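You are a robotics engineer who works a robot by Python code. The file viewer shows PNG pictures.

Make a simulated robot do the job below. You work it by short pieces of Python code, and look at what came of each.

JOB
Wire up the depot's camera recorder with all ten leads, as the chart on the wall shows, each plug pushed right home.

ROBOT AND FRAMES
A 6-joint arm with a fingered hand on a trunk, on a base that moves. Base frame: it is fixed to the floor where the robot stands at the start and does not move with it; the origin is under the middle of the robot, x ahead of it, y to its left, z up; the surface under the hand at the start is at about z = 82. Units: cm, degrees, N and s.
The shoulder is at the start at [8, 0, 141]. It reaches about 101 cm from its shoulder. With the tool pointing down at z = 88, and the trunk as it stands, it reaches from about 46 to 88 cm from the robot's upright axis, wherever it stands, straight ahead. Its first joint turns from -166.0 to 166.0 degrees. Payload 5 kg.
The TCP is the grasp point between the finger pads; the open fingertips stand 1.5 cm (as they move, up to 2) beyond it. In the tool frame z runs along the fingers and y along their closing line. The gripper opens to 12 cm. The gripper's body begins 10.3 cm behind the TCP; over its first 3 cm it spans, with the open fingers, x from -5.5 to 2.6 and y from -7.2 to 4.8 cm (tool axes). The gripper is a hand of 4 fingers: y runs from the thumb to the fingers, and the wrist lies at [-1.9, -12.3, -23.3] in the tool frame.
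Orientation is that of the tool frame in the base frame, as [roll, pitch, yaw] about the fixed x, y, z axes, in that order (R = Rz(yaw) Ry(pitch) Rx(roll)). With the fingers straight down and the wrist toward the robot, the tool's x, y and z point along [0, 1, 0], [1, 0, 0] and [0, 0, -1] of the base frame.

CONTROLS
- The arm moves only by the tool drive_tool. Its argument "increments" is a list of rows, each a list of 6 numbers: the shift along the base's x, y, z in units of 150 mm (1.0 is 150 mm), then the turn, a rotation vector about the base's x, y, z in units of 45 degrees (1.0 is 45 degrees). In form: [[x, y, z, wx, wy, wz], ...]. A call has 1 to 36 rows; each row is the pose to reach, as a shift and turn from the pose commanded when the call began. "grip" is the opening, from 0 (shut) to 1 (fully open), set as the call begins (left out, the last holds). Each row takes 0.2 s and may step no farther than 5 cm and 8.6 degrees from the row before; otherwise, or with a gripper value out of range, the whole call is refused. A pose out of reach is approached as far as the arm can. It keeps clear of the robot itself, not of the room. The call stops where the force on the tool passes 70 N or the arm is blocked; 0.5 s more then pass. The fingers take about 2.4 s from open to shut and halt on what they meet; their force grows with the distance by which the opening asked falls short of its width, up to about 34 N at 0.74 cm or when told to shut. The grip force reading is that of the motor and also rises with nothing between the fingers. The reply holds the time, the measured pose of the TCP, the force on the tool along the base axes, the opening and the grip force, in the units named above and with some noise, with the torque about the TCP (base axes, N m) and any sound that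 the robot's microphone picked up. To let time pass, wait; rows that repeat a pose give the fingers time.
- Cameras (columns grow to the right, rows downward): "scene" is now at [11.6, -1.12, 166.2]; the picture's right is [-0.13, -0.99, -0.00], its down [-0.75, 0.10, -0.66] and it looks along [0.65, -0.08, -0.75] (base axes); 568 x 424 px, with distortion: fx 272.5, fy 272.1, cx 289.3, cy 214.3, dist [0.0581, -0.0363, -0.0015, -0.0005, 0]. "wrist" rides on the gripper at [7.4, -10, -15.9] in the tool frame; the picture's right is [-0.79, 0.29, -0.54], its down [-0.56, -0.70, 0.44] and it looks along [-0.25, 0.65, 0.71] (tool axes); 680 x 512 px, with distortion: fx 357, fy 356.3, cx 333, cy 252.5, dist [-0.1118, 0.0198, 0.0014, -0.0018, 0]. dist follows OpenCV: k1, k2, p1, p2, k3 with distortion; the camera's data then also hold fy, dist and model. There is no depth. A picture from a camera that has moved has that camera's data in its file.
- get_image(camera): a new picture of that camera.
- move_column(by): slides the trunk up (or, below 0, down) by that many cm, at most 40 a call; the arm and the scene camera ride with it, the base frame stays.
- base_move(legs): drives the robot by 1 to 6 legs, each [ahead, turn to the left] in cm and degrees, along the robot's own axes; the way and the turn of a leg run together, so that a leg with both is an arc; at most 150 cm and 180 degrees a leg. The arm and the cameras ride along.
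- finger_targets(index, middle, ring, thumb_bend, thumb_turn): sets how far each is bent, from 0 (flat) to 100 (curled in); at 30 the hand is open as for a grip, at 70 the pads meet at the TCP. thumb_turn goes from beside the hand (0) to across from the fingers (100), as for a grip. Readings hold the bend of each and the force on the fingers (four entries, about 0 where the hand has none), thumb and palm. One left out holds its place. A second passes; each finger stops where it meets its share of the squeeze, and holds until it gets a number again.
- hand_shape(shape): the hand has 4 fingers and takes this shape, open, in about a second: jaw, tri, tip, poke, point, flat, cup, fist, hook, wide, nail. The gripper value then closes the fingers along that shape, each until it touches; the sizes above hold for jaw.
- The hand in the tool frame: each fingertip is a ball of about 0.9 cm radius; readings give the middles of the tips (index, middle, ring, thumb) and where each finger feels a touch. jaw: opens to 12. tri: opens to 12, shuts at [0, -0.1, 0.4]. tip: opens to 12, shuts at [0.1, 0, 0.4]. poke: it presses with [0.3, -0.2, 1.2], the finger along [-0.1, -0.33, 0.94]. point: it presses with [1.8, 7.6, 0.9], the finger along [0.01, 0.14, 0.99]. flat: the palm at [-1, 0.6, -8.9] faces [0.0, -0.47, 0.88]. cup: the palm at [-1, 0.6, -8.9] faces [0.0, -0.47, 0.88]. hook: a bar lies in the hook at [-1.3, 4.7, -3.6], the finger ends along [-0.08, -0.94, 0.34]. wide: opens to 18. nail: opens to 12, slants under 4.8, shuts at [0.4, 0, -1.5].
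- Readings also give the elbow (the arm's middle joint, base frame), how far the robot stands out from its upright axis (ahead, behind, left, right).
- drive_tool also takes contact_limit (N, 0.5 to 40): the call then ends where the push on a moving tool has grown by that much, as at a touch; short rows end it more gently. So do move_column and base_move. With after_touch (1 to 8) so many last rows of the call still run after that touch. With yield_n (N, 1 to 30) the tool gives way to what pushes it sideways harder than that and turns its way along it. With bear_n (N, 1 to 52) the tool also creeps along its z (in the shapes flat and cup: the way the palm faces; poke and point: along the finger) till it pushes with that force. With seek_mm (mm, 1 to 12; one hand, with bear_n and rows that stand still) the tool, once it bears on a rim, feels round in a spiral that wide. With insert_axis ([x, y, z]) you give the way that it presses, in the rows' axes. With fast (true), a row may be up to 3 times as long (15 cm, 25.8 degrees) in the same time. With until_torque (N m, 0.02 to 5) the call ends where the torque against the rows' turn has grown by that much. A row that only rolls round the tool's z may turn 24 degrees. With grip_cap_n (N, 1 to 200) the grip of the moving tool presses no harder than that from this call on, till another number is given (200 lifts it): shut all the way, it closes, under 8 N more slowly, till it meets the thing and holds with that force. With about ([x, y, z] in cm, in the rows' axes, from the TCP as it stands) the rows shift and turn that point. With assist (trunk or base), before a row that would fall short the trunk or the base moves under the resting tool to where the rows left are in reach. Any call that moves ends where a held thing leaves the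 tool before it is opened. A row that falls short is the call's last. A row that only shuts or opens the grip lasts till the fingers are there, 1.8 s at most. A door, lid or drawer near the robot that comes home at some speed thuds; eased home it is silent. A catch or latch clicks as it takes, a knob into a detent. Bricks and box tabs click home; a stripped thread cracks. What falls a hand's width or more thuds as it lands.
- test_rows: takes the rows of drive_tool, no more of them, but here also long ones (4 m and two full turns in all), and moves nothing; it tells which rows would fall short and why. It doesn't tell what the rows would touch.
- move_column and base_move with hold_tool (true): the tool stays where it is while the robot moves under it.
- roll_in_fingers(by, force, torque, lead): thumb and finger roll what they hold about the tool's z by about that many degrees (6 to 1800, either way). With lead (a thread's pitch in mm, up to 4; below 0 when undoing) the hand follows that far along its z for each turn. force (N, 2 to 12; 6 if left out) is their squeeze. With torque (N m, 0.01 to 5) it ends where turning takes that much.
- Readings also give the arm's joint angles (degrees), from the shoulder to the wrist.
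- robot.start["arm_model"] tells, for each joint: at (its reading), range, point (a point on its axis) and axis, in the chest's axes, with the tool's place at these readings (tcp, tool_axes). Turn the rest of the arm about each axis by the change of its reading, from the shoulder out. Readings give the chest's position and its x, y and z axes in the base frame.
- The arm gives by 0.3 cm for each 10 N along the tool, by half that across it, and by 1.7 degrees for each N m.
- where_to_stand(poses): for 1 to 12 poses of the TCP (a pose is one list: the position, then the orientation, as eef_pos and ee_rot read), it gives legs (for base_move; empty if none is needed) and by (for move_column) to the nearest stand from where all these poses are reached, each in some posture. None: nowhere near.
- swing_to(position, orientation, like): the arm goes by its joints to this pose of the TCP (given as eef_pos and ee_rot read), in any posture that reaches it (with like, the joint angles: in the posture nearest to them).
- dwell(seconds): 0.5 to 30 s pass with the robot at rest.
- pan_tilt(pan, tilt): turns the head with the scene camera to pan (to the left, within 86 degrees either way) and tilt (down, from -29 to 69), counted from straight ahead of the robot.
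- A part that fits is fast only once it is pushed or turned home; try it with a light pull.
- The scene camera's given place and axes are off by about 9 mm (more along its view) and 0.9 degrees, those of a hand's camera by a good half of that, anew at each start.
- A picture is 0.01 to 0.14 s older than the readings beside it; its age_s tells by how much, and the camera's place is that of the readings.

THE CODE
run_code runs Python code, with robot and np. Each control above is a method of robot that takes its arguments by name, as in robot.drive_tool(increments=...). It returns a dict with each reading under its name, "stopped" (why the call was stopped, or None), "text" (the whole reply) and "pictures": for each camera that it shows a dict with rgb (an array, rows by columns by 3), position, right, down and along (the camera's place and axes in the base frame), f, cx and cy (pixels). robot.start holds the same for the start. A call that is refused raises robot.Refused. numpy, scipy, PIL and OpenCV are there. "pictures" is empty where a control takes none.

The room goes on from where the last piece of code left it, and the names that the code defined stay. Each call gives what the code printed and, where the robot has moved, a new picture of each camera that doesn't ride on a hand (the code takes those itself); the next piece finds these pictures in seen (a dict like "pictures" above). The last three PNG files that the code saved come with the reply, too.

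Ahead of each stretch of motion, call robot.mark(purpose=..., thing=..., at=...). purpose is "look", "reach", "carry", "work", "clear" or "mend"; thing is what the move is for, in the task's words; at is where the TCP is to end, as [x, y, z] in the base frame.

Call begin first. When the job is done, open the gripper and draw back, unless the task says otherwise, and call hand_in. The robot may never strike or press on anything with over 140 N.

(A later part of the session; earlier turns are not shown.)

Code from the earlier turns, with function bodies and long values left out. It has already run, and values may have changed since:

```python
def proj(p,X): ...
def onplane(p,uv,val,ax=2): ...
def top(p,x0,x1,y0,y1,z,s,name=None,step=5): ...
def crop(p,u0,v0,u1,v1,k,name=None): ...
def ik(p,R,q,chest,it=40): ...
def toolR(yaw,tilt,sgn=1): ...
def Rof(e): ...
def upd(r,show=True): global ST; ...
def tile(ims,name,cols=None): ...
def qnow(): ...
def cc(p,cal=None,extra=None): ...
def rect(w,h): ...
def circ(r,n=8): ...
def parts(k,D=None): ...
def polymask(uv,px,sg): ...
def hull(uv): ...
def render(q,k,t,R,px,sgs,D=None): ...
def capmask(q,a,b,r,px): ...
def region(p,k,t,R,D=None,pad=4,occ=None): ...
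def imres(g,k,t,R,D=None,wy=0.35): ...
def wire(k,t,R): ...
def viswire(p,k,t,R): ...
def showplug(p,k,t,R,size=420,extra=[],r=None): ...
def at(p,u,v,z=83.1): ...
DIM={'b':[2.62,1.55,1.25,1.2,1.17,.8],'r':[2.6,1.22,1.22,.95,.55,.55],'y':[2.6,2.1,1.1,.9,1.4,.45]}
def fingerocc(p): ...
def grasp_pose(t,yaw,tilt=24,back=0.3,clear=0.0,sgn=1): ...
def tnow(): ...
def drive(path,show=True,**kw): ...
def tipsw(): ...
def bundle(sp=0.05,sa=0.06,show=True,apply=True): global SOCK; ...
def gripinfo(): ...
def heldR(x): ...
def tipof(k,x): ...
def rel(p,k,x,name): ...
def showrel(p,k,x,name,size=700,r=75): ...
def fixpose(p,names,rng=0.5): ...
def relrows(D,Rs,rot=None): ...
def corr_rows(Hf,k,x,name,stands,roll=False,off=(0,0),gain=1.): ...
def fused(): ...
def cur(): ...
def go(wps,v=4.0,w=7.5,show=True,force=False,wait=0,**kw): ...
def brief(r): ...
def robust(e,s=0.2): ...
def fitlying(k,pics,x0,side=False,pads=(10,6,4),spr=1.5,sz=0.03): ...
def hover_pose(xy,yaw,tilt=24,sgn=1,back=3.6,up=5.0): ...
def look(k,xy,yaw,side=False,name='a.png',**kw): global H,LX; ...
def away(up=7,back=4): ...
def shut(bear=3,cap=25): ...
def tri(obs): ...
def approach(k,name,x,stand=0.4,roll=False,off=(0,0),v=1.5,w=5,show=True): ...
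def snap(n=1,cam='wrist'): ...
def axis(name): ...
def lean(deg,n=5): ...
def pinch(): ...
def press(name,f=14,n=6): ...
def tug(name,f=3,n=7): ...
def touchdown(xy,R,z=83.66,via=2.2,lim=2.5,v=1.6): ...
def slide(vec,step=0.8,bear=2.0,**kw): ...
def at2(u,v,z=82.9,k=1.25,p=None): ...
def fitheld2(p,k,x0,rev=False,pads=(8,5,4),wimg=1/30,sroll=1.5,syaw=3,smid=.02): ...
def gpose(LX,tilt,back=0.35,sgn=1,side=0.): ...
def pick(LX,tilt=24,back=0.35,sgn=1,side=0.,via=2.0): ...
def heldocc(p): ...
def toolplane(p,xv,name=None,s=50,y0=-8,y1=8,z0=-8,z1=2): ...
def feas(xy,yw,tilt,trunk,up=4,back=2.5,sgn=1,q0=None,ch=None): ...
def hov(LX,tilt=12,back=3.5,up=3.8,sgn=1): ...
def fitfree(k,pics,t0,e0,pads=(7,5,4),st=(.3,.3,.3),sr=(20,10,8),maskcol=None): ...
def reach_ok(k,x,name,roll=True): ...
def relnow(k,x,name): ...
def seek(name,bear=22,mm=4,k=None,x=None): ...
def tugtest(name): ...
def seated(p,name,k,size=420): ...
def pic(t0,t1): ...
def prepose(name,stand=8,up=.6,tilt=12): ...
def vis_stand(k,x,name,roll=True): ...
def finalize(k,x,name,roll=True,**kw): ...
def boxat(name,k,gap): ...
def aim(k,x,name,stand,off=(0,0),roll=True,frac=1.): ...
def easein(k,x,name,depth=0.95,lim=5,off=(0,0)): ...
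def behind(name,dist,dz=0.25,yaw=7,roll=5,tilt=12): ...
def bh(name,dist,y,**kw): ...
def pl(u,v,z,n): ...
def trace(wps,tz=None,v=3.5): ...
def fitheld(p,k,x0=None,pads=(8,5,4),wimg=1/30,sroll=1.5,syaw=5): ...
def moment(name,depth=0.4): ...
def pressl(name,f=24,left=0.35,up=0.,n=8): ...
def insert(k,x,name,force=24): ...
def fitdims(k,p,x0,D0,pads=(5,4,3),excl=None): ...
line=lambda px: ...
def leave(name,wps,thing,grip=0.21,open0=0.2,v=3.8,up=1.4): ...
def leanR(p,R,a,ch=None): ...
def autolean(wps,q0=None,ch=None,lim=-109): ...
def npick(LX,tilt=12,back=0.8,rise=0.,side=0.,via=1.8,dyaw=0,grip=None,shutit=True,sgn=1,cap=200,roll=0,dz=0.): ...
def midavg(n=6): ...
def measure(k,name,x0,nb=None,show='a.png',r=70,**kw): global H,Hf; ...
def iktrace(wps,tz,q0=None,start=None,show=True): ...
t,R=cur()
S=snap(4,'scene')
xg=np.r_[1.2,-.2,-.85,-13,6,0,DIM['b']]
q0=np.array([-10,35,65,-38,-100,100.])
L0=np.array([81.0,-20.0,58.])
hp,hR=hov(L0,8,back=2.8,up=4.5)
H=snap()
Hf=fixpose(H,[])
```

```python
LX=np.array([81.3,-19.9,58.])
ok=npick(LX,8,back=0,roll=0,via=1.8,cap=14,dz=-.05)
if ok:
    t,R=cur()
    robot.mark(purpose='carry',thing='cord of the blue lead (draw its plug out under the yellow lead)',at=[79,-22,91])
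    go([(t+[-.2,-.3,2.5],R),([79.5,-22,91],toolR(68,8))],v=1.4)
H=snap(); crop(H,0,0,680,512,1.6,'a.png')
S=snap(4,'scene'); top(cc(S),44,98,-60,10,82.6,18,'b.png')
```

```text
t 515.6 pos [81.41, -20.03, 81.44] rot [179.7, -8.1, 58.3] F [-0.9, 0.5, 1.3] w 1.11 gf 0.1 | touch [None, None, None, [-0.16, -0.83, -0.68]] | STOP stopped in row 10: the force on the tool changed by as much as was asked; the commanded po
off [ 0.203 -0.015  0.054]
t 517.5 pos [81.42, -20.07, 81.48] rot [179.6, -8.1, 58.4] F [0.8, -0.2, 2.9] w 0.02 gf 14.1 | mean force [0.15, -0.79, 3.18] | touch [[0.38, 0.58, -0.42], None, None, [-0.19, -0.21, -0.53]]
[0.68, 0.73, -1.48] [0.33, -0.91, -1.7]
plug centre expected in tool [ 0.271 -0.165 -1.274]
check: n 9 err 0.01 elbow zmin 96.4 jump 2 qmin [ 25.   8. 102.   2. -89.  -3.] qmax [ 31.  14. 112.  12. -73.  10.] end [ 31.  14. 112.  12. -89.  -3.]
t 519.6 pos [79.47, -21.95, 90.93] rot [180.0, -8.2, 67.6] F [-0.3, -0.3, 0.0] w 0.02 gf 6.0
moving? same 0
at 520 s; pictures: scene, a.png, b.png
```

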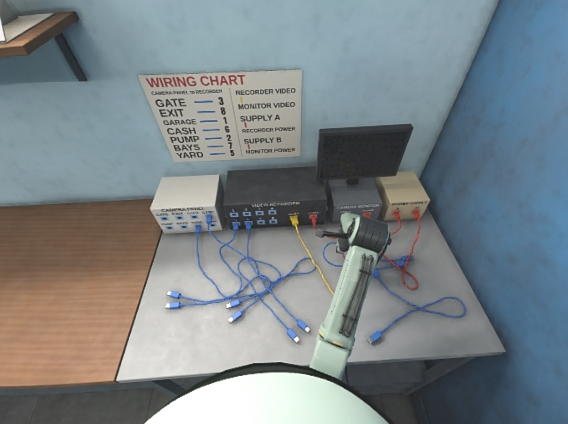

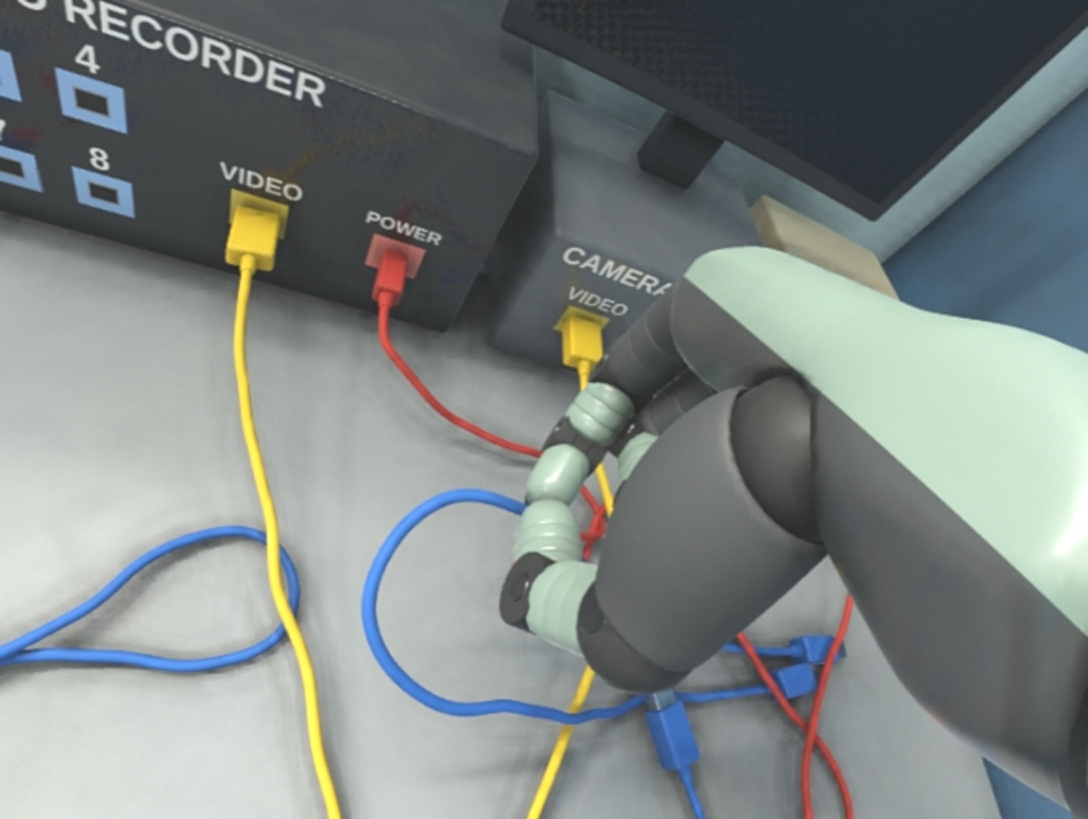

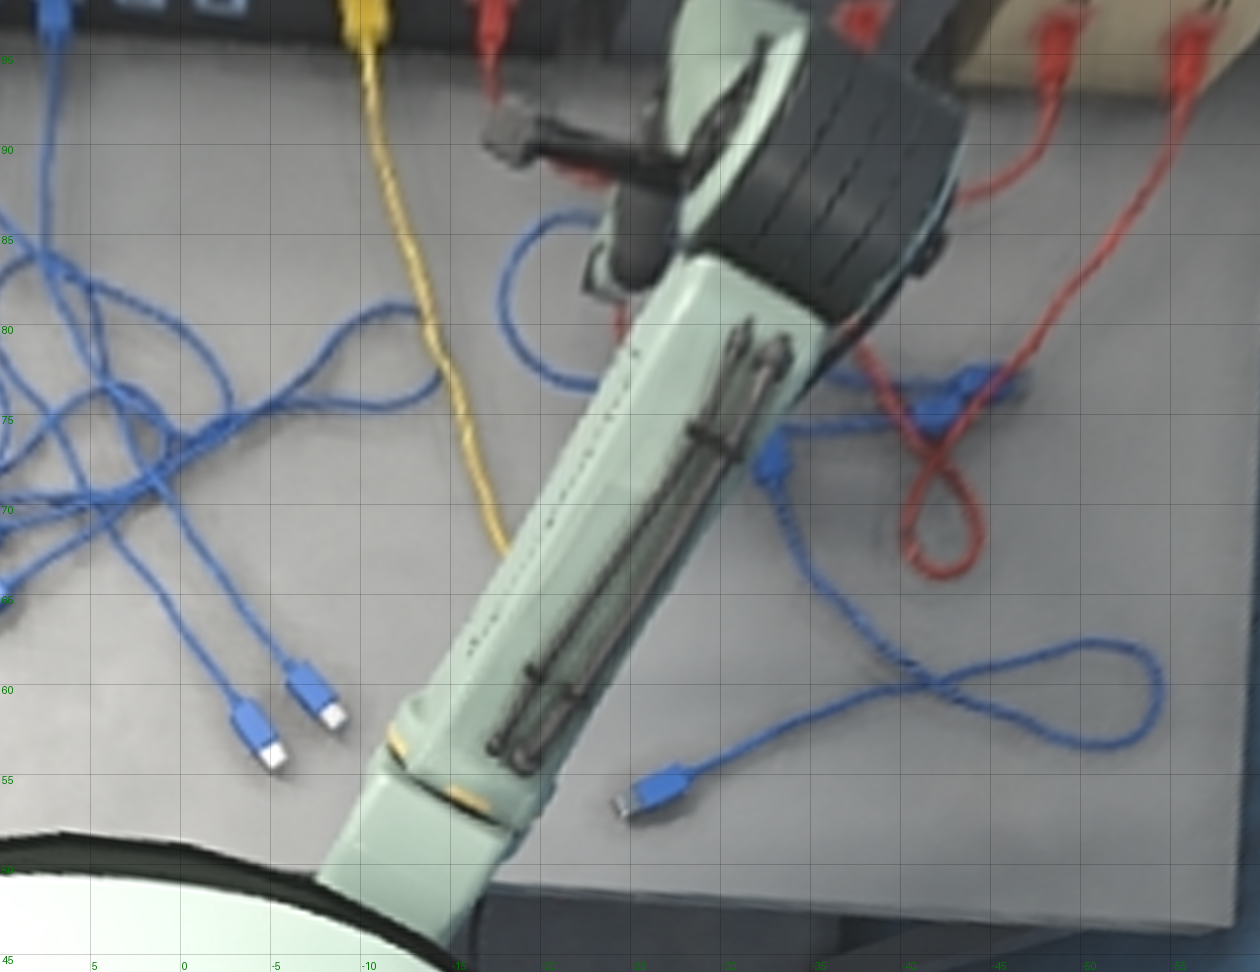

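```python
robot.mark(purpose='carry',thing='cord of the blue lead (draw its plug out under the yellow lead)',at=[76,-13,107])
w=autolean([([78,-18,99],toolR(80,8)),([76,-13,107],toolR(90,8))])
go(w,v=1.8,grip=0,grip_cap_n=19)
H=snap(); crop(H,0,0,680,512,1.6,'a.png')
S=snap(4,'scene'); top(cc(S),44,98,-60,10,82.6,18,'b.png')
```

```text
[ 78. -18.  99.] lean 0 [  30.   18.  121.   19. -105.   -7.] 0.00 elbow [43. -8. 99.]
[ 76. -13. 107.] lean 12 [  29.   18.  136.   27. -108.   -9.] 0.00 elbow [43. -8. 98.]
check: n 12 err 0.01 elbow zmin 97.3 jump 3 qmin [  29.   14.  113.   12. -108.   -9.] qmax [ 31.  18. 136.  27. -90.  -3.] end [  29.   18.  136.   27. -108.   -9.]
t 522.4 pos [75.94, -12.96, 107.28] rot [168.5, -5.0, 91.7] F [0.5, 0.6, 0.3] w 0.02 gf 9.0
moving? same 0
at 523 s; pictures: scene, a.png, b.png
```

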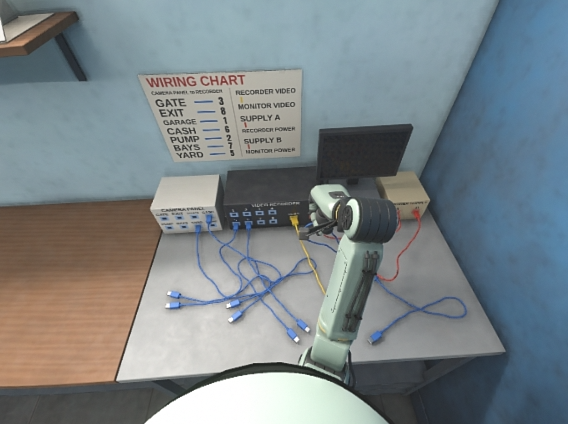

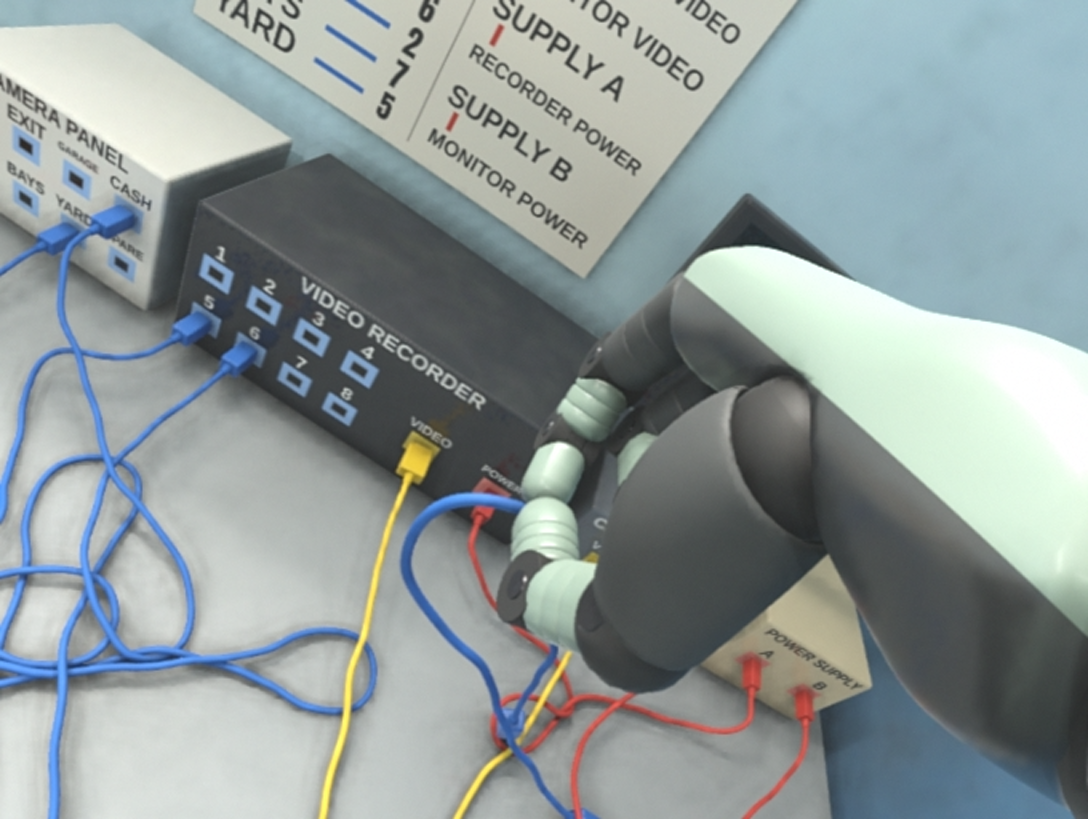

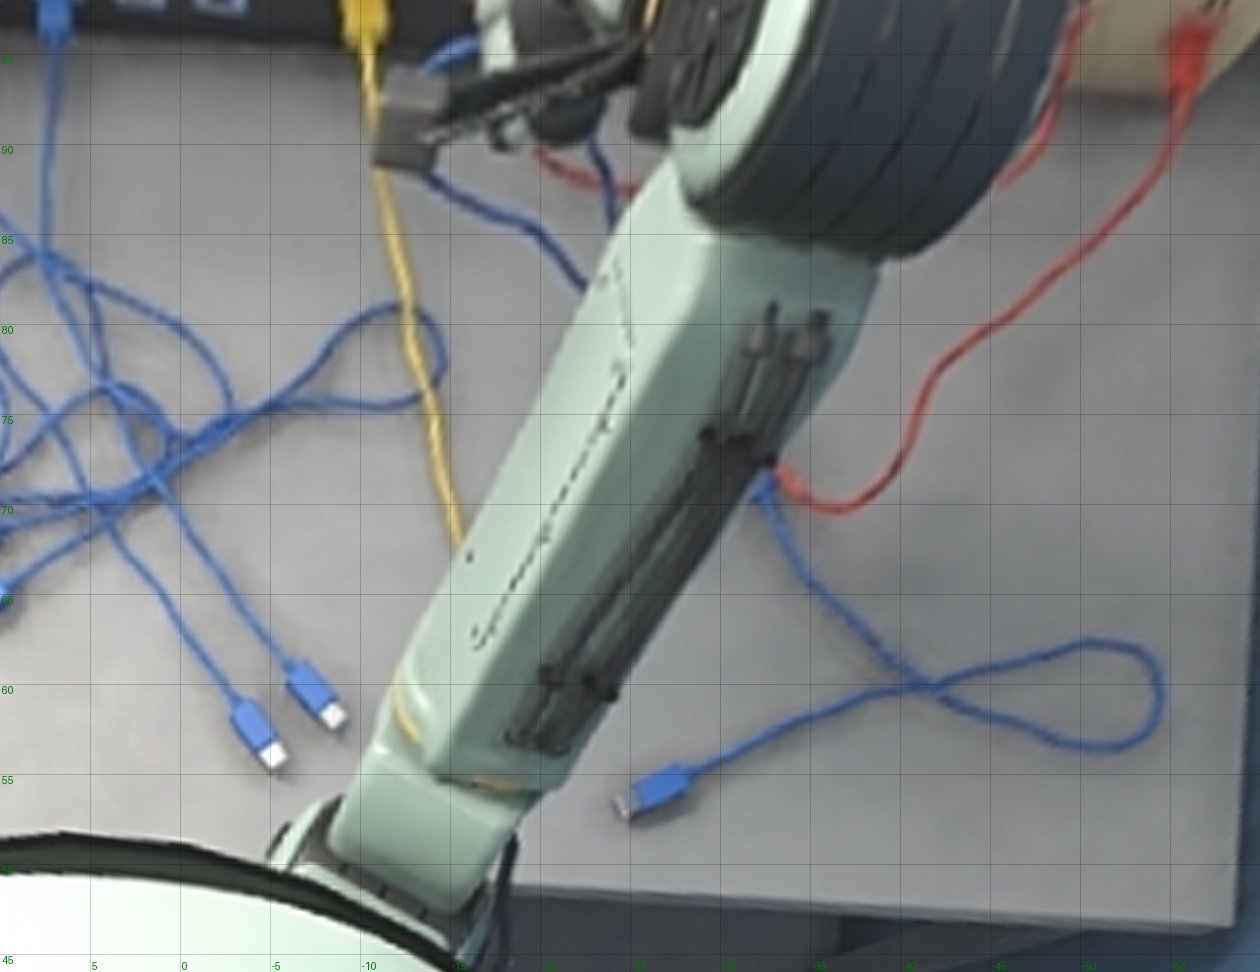

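```python
H=snap(); crop(H,260,370,420,512,7,'a.png'); Hf=fixpose(H,[])
for z in (83,86,89): print(z,onplane(cc(Hf),[319,452],z)[0],onplane(cc(Hf),[364,510],z)[0])
print(Hf['position'])
```

```text
fix [] [0. 0. 0. 0. 0. 0.] cam-eef [-0.142 -0.168 -0.207]
83 [ 80.093 -25.037  83.   ] [ 76.116 -32.129  83.   ]
86 [ 78.715 -23.648  86.   ] [ 75.047 -30.189  86.   ]
89 [ 77.337 -22.259  89.   ] [ 73.979 -28.248  89.   ]
[ 62.738  -7.309 121.271]
at 523 s; pictures: a.png
```

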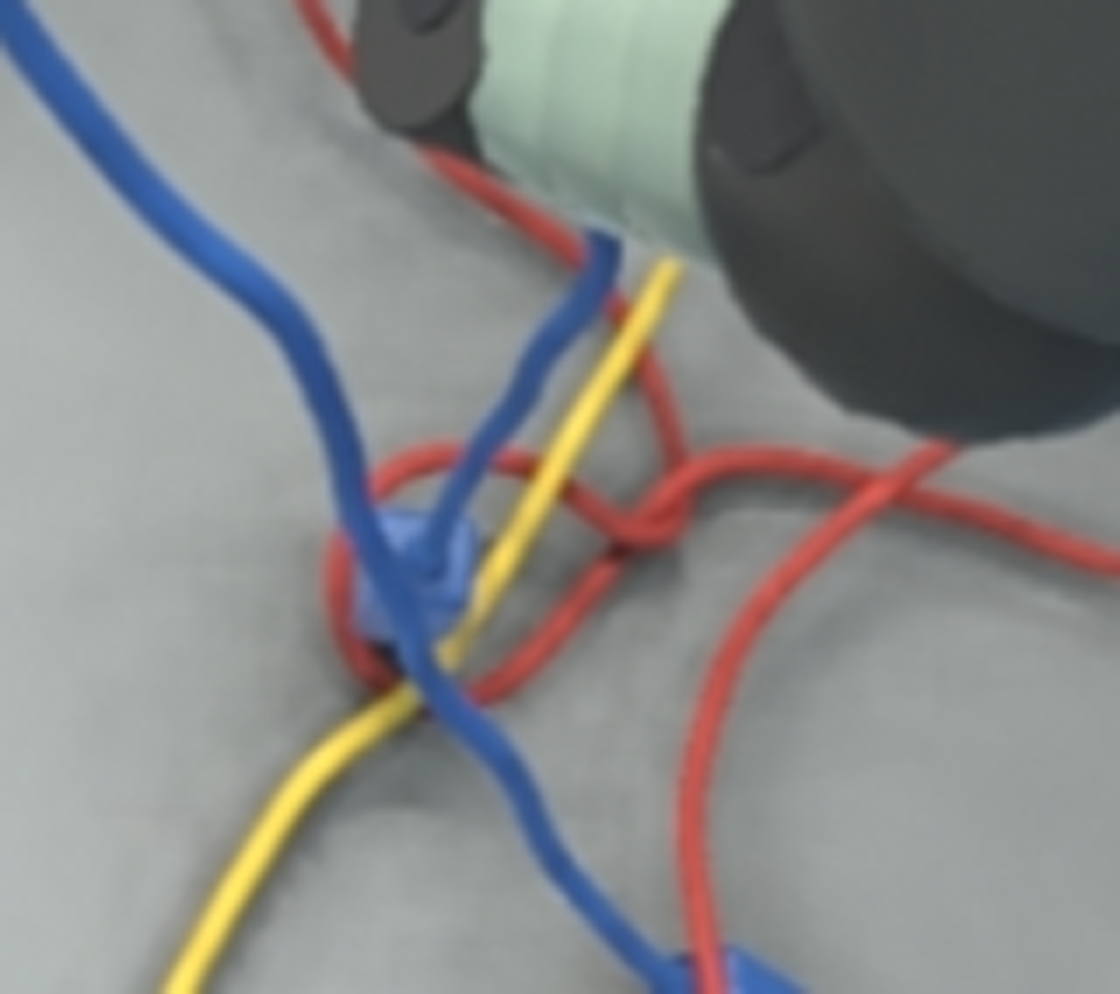

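```python
robot.mark(purpose='carry',thing='freed blue lead (lay its plug down inside the yellow loop)',at=[58,-15,83])
w=autolean([([73.5,-13,109.5],toolR(120,4)),([70,-15.5,108.5],toolR(150,0)),([67,-15.5,103],toolR(155,0))])
go(w,v=1.8,w=6)
H=snap(); crop(H,0,0,680,512,1.6,'a.png')
S=snap(4,'scene'); top(cc(S),44,98,-60,10,82.6,18,'b.png')
```

```text
[ 73.5 -13.  109.5] lean 27 [  37.   16.  139.   47. -107.  -39.] 0.00 elbow [41. -9. 98.]
[ 70.  -15.5 108.5] lean 42 [  46.   12.  141.   60. -109.  -77.] 0.01 elbow [38. -9. 97.]
[ 67.  -15.5 103. ] lean 42 [  49.    4.  140.   59. -109.  -90.] 0.01 elbow [33. -5. 96.]
check: n 17 err 0.01 elbow zmin 97.1 jump 6 qmin [  30.    4.  136.   29. -110.  -90.] qmax [  49.   18.  141.   60. -107.  -11.] end [  49.    4.  140.   59. -109.  -90.]
t 526.6 pos [67.32, -15.6, 102.79] rot [174.3, 41.6, 152.9] F [-0.7, 0.8, -0.9] w 0.02 gf 8.5
moving? same 0
at 527 s; pictures: scene, a.png, b.png
```

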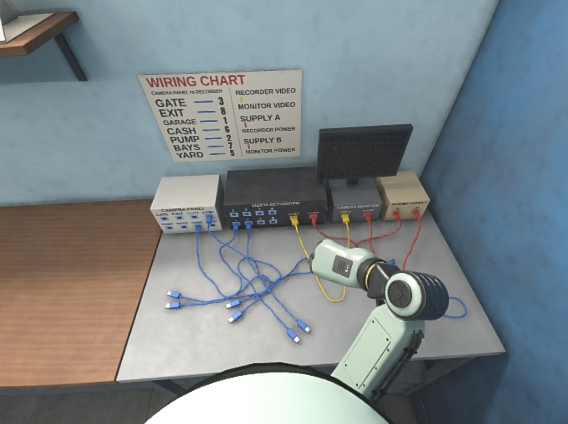

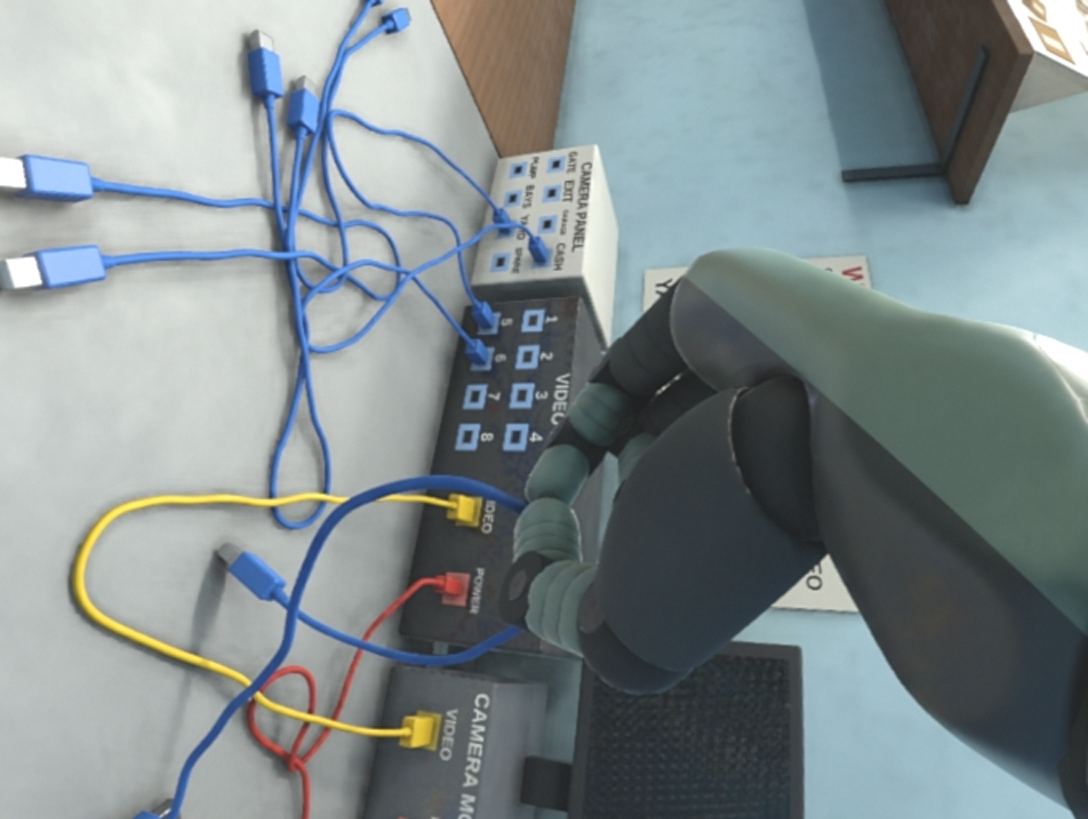

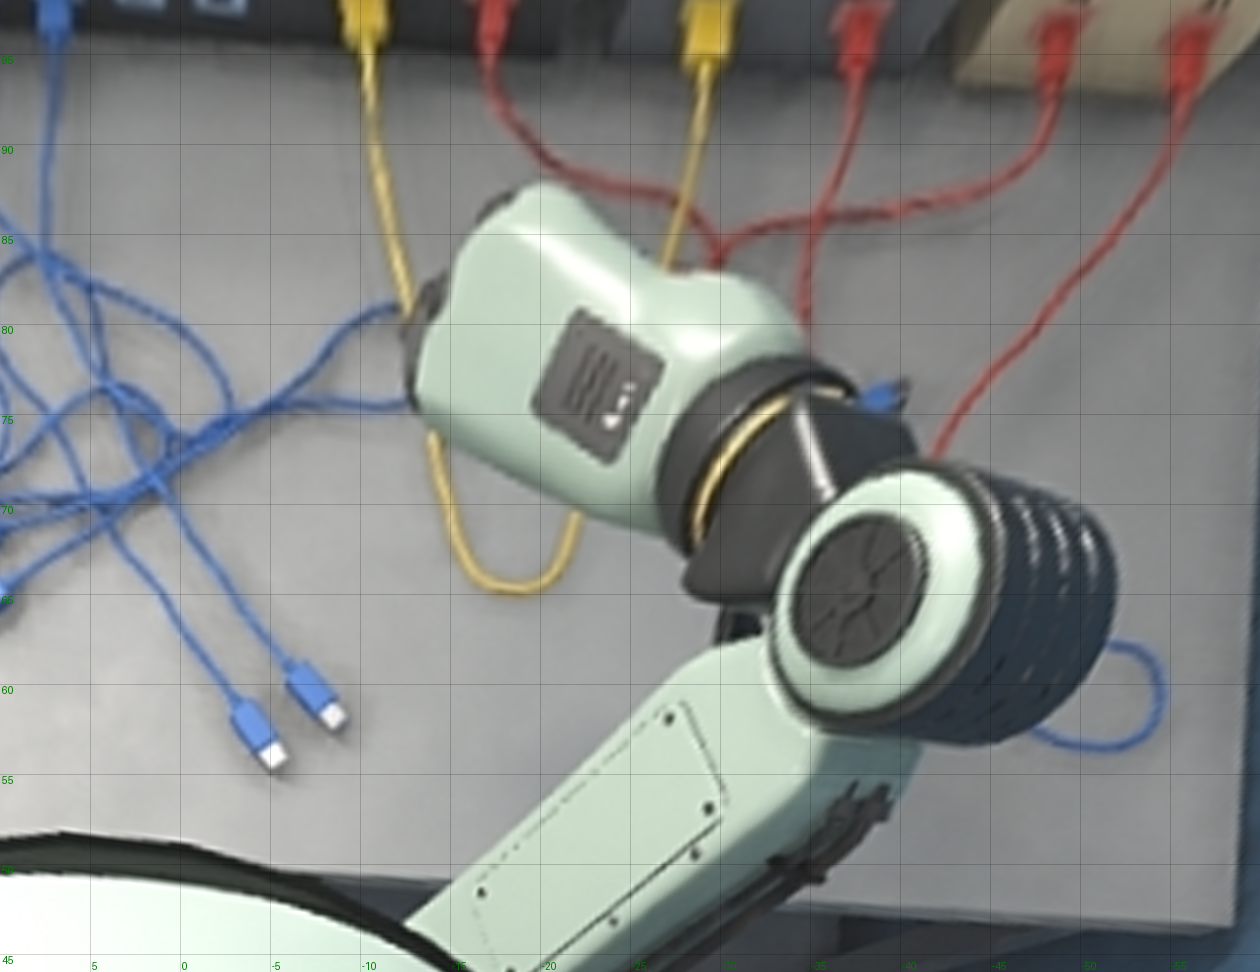

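```python
H=snap(); Hf=fixpose(H,[]); q=cc(Hf); print(Hf['position'])
N=onplane(q,[222/1.6,549/1.6],82.3)[0]; print('nose',N)
best=[]
for yw in range(0,360,30):
  for pt in (30,55,75):
    R_=Rof([0,pt,yw]); t_=N-R_[:,0]*2.5
    uv=proj(q,t_-R_[:,0]*1.3)*1.6; best.append((np.linalg.norm(uv-[278,590]),yw,pt))
best.sort(); print(best[:6])
ims=[]
for _,yw,pt in best[:3]:
  for rl in (0,90):
    R_=Rof([rl,pt,yw]); xx,(t_,R_),cst=fitfree('b',[Hf],N-R_[:,0]*2.5,[rl,pt,yw],st=(.4,.4,.3),sr=(40,25,40),pads=(6,4)); print(xx.round(1),round(cst,2),'tip',(t_+R_[:,0]*2.55).round(1)); ims.append(showplug(Hf,'b',t_,R_,380))
tile(ims,'a.png',3); crop(H,40,280,340,512,4.5,'b.png')
```

```text
moving? same 2
fix [] [0. 0. 0. 0. 0. 0.] cam-eef [-0.265  0.112 -0.073]
[ 48.356 -18.888 108.93 ]
nose [ 73.283 -17.135  82.3  ]
[(np.float64(4.238239622958325), 150, 30), (np.float64(9.173660452066779), 120, 55), (np.float64(12.378949101749953), 150, 55), (np.float64(18.67763699457086), 120, 75), (np.float64(20.195210530807483), 90, 75), (np.float64(23.94950662195206), 150, 75)]
[ 74.8 -18.4  83.5 -21.5  29.9 139.4] 5.31 tip [ 73.1 -16.9  82.3]
[ 74.8 -18.4  83.6  80.5  27.7 139.5] 5.05 tip [ 73.1 -16.9  82.4]
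[ 74.1 -18.4  84.3  24.7  53.2 112.4] 2.28 tip [ 73.6 -17.   82.3]
[ 74.  -18.4  84.4  73.   40.9 130.7] 4.61 tip [ 72.8 -17.   82.7]
[ 74.3 -18.4  84.1  24.8  52.9 113.1] 2.27 tip [ 73.7 -17.   82.1]
[ 74.5 -18.4  84.  130.4  50.1 118.3] 4.02 tip [ 73.7 -17.   82. ]
at 527 s; pictures: a.png, b.png
```

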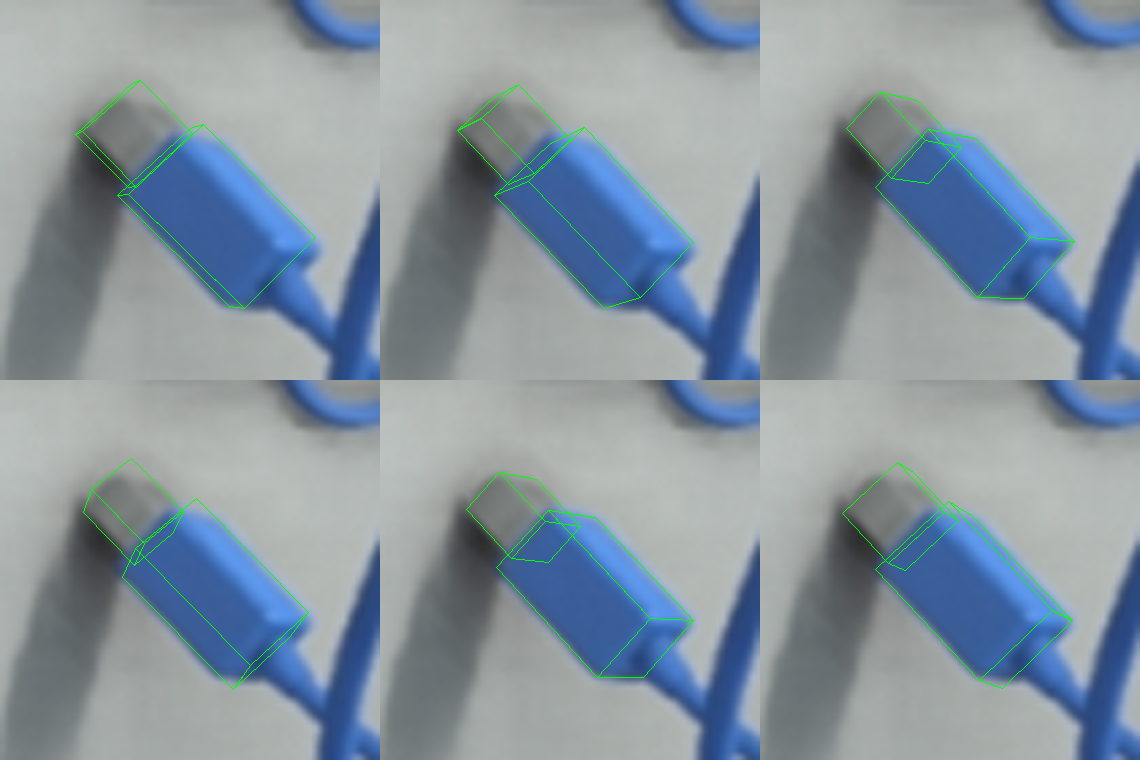

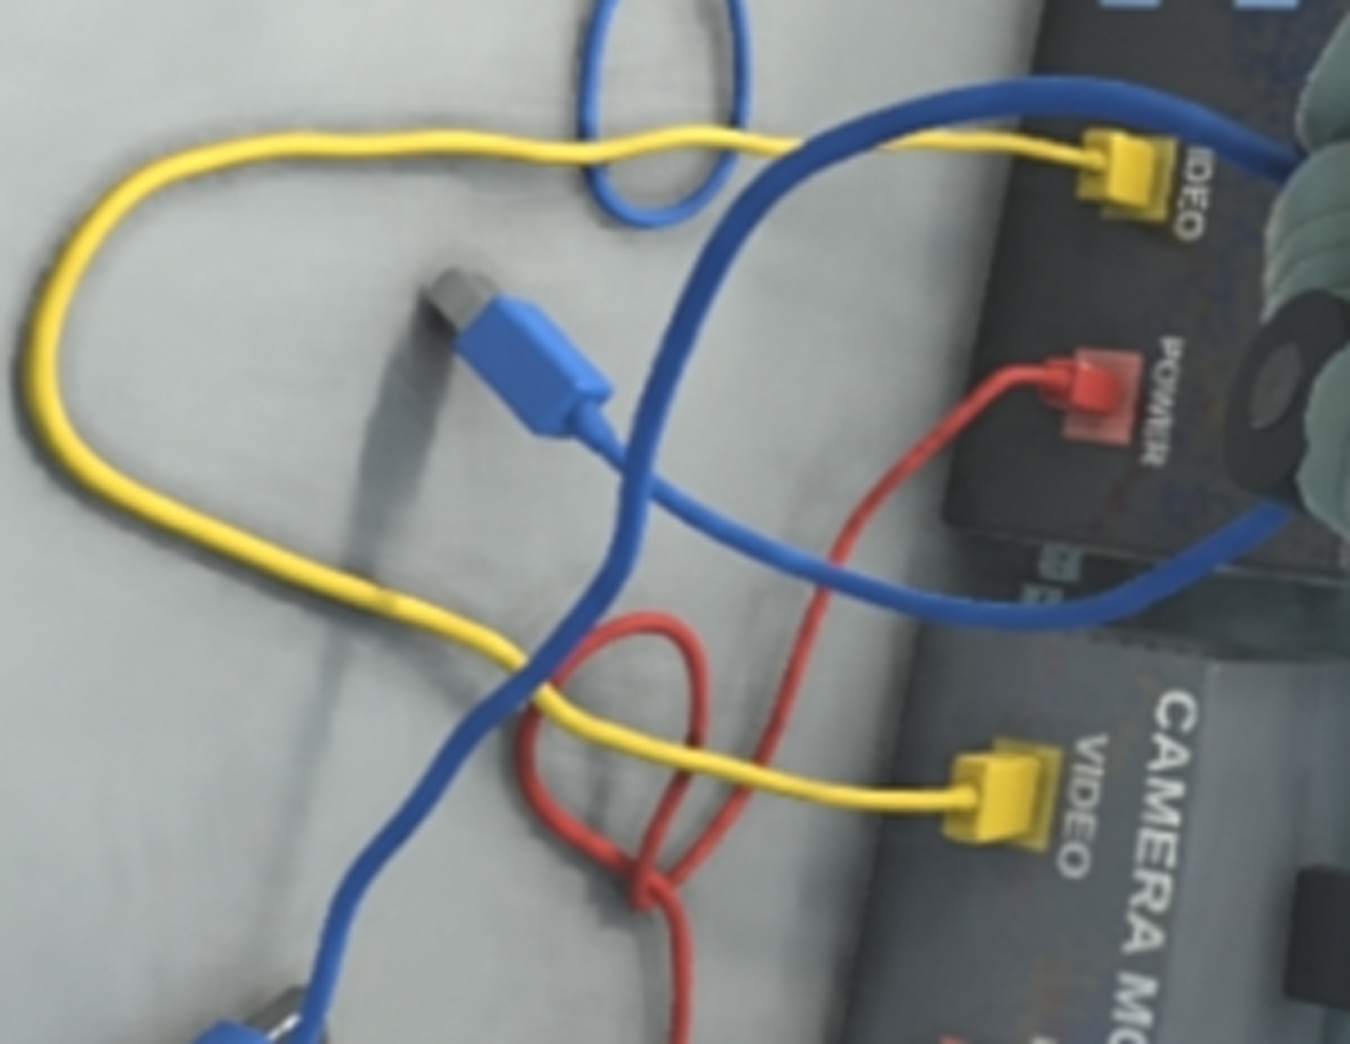

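```python
robot.mark(purpose='carry',thing='freed blue lead (lay its plug down inside the yellow loop)',at=[75,-15,109])
upd(robot.move_column(by=7))
w=autolean([([75.5,-15,109.5],toolR(155,0))])
go(w,v=1.6,w=5)
H=snap(); Hf=fixpose(H,[]); crop(H,0,0,680,512,1.6,'a.png')
S=snap(4,'scene'); top(cc(S),44,98,-60,10,82.6,18,'b.png')
w=autolean([([73,-15,107.3],toolR(157,0)),([65,-15,103.5],toolR(160,0)),([59,-15,96],toolR(160,0)),([56.5,-15,88],toolR(160,0)),([56,-15,83.5],toolR(160,0))])
```

```text
t 528.6 pos [67.19, -15.53, 109.79] rot [174.3, 41.5, 152.9] F [-1.2, 0.6, 0.2] w 0.02 gf 8.9
[ 75.5 -15.  109.5] lean 33 [  37.   16.  126.   52. -109.  -81.] 0.00 elbow [ 41.  -9. 105.]
check: n 7 err 0.00 elbow zmin 104.0 jump 2 qmin [  37.    5.  126.   52. -109.  -89.] qmax [  47.   16.  138.   58. -108.  -81.] end [  37.   16.  126.   52. -109.  -81.]
t 531.4 pos [75.49, -15.06, 109.55] rot [173.6, 32.4, 153.4] F [0.4, 0.8, -0.3] w 0.02 gf 9.1
moving? same 0
fix [] [0. 0. 0. 0. 0. 0.] cam-eef [-0.166  0.045 -0.037]
[ 73.  -15.  107.3] lean 36 [  40.   10.  129.   53. -107.  -88.] 0.00 elbow [ 37.  -7. 103.]
[ 65.  -15.  103.5] lean 39 [  49.   -2.  136.   55. -109. -102.] 0.00 elbow [ 30.  -2. 102.]
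[ 59. -15.  96.] lean 36 [  56.  -12.  133.   53. -108. -116.] 0.00 elbow [ 26.   4. 102.]
[ 56.5 -15.   88. ] lean 24 [  55.  -12.  122.   45. -109. -118.] 0.00 elbow [ 26.   4. 102.]
[ 56.  -15.   83.5] lean 18 [  53.  -11.  114.   41. -107. -118.] 0.00 elbow [ 27.   3. 102.]
at 534 s; pictures: scene, a.png, b.png
```

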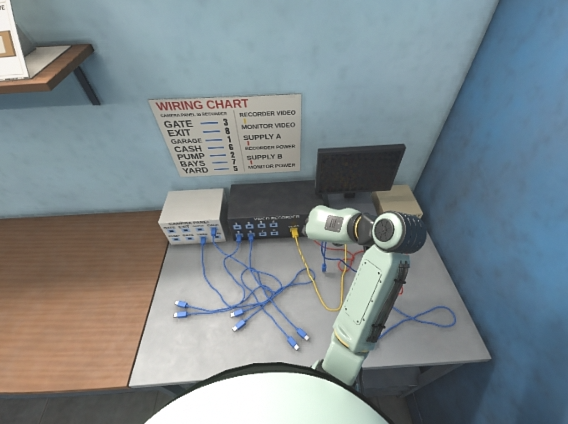

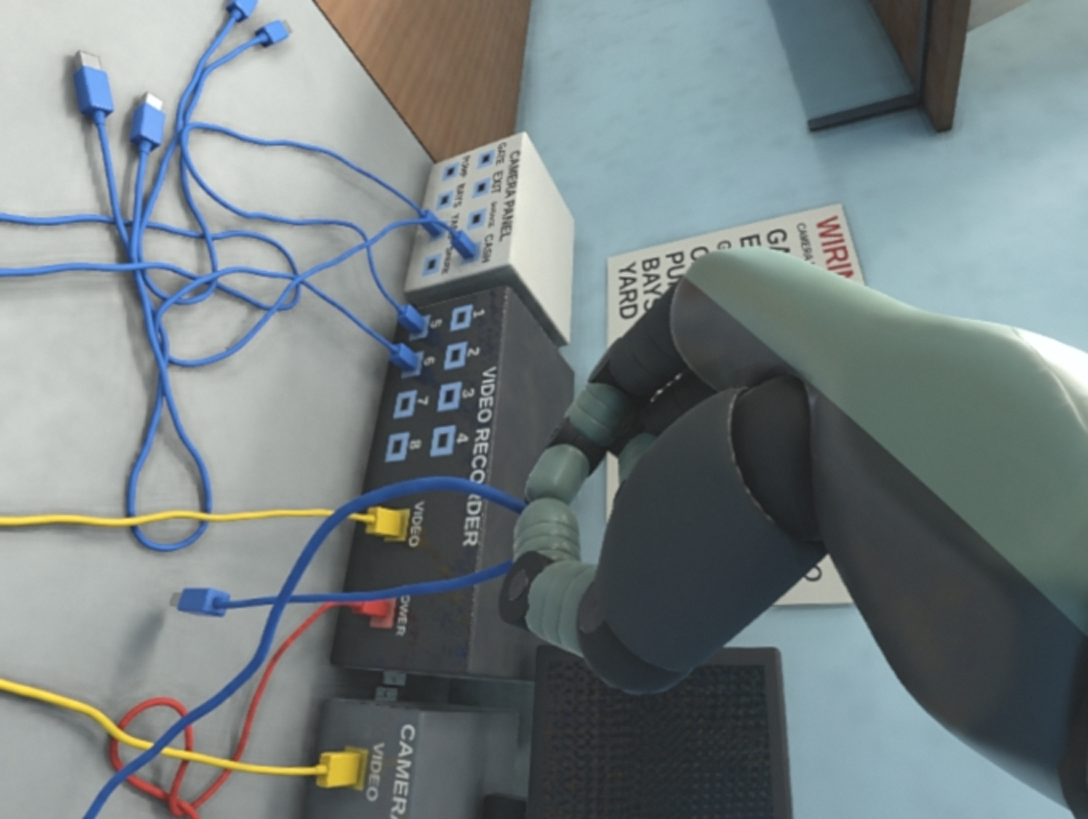

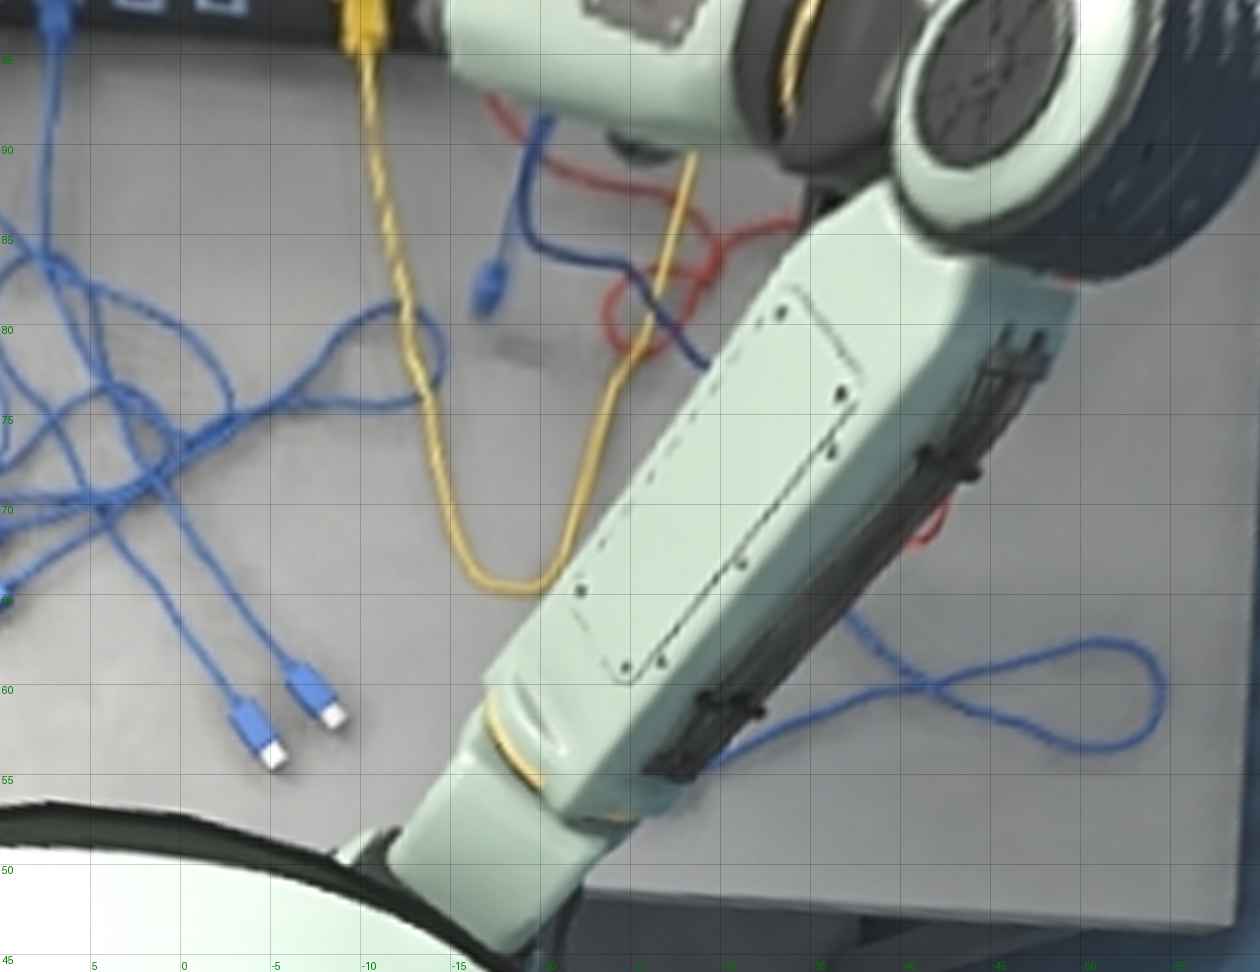

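```python
robot.mark(purpose='carry',thing='freed blue lead (lay its plug down inside the yellow loop)',at=[56.5,-16,86])
w=autolean([([77,-16,107.4],toolR(157,0)),([70,-16,105.2],toolR(160,0)),([62,-16,99.3],toolR(160,0)),([57.5,-16,92],toolR(160,0)),([56.3,-16,87],toolR(160,0))])
go(w,v=1.8,w=5)
H=snap(); Hf=fixpose(H,[]); crop(H,0,0,680,512,1.6,'a.png')
S=snap(4,'scene'); top(cc(S),44,98,-60,10,82.6,18,'b.png')
```

```text
[ 77.  -16.  107.4] lean 33 [  37.   16.  121.   50. -107.  -86.] 0.00 elbow [ 41.  -9. 105.]
[ 70.  -16.  105.2] lean 39 [  44.    5.  131.   53. -107.  -97.] 0.00 elbow [ 34.  -5. 103.]
[ 62.  -16.   99.3] lean 39 [  54.   -8.  134.   54. -107. -111.] 0.01 elbow [ 28.   1. 102.]
[ 57.5 -16.   92. ] lean 33 [  58.  -13.  128.   49. -107. -121.] 0.00 elbow [ 26.   5. 102.]
[ 56.3 -16.   87. ] lean 24 [  56.  -12.  120.   44. -108. -120.] 0.00 elbow [ 26.   4. 102.]
check: n 20 err 0.00 elbow zmin 104.2 jump 4 qmin [  37.  -13.  120.   44. -108. -121.] qmax [  58.   16.  134.   54. -106.  -83.] end [  56.  -12.  120.   44. -108. -120.]
t 538.7 pos [56.48, -15.96, 87.03] rot [-177.8, 24.0, 160.4] F [-0.2, -0.5, 0.3] w 0.02 gf 8.9
moving? same 1
fix [] [0. 0. 0. 0. 0. 0.] cam-eef [-0.214  0.059 -0.027]
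at 539 s; pictures: scene, a.png, b.png
```

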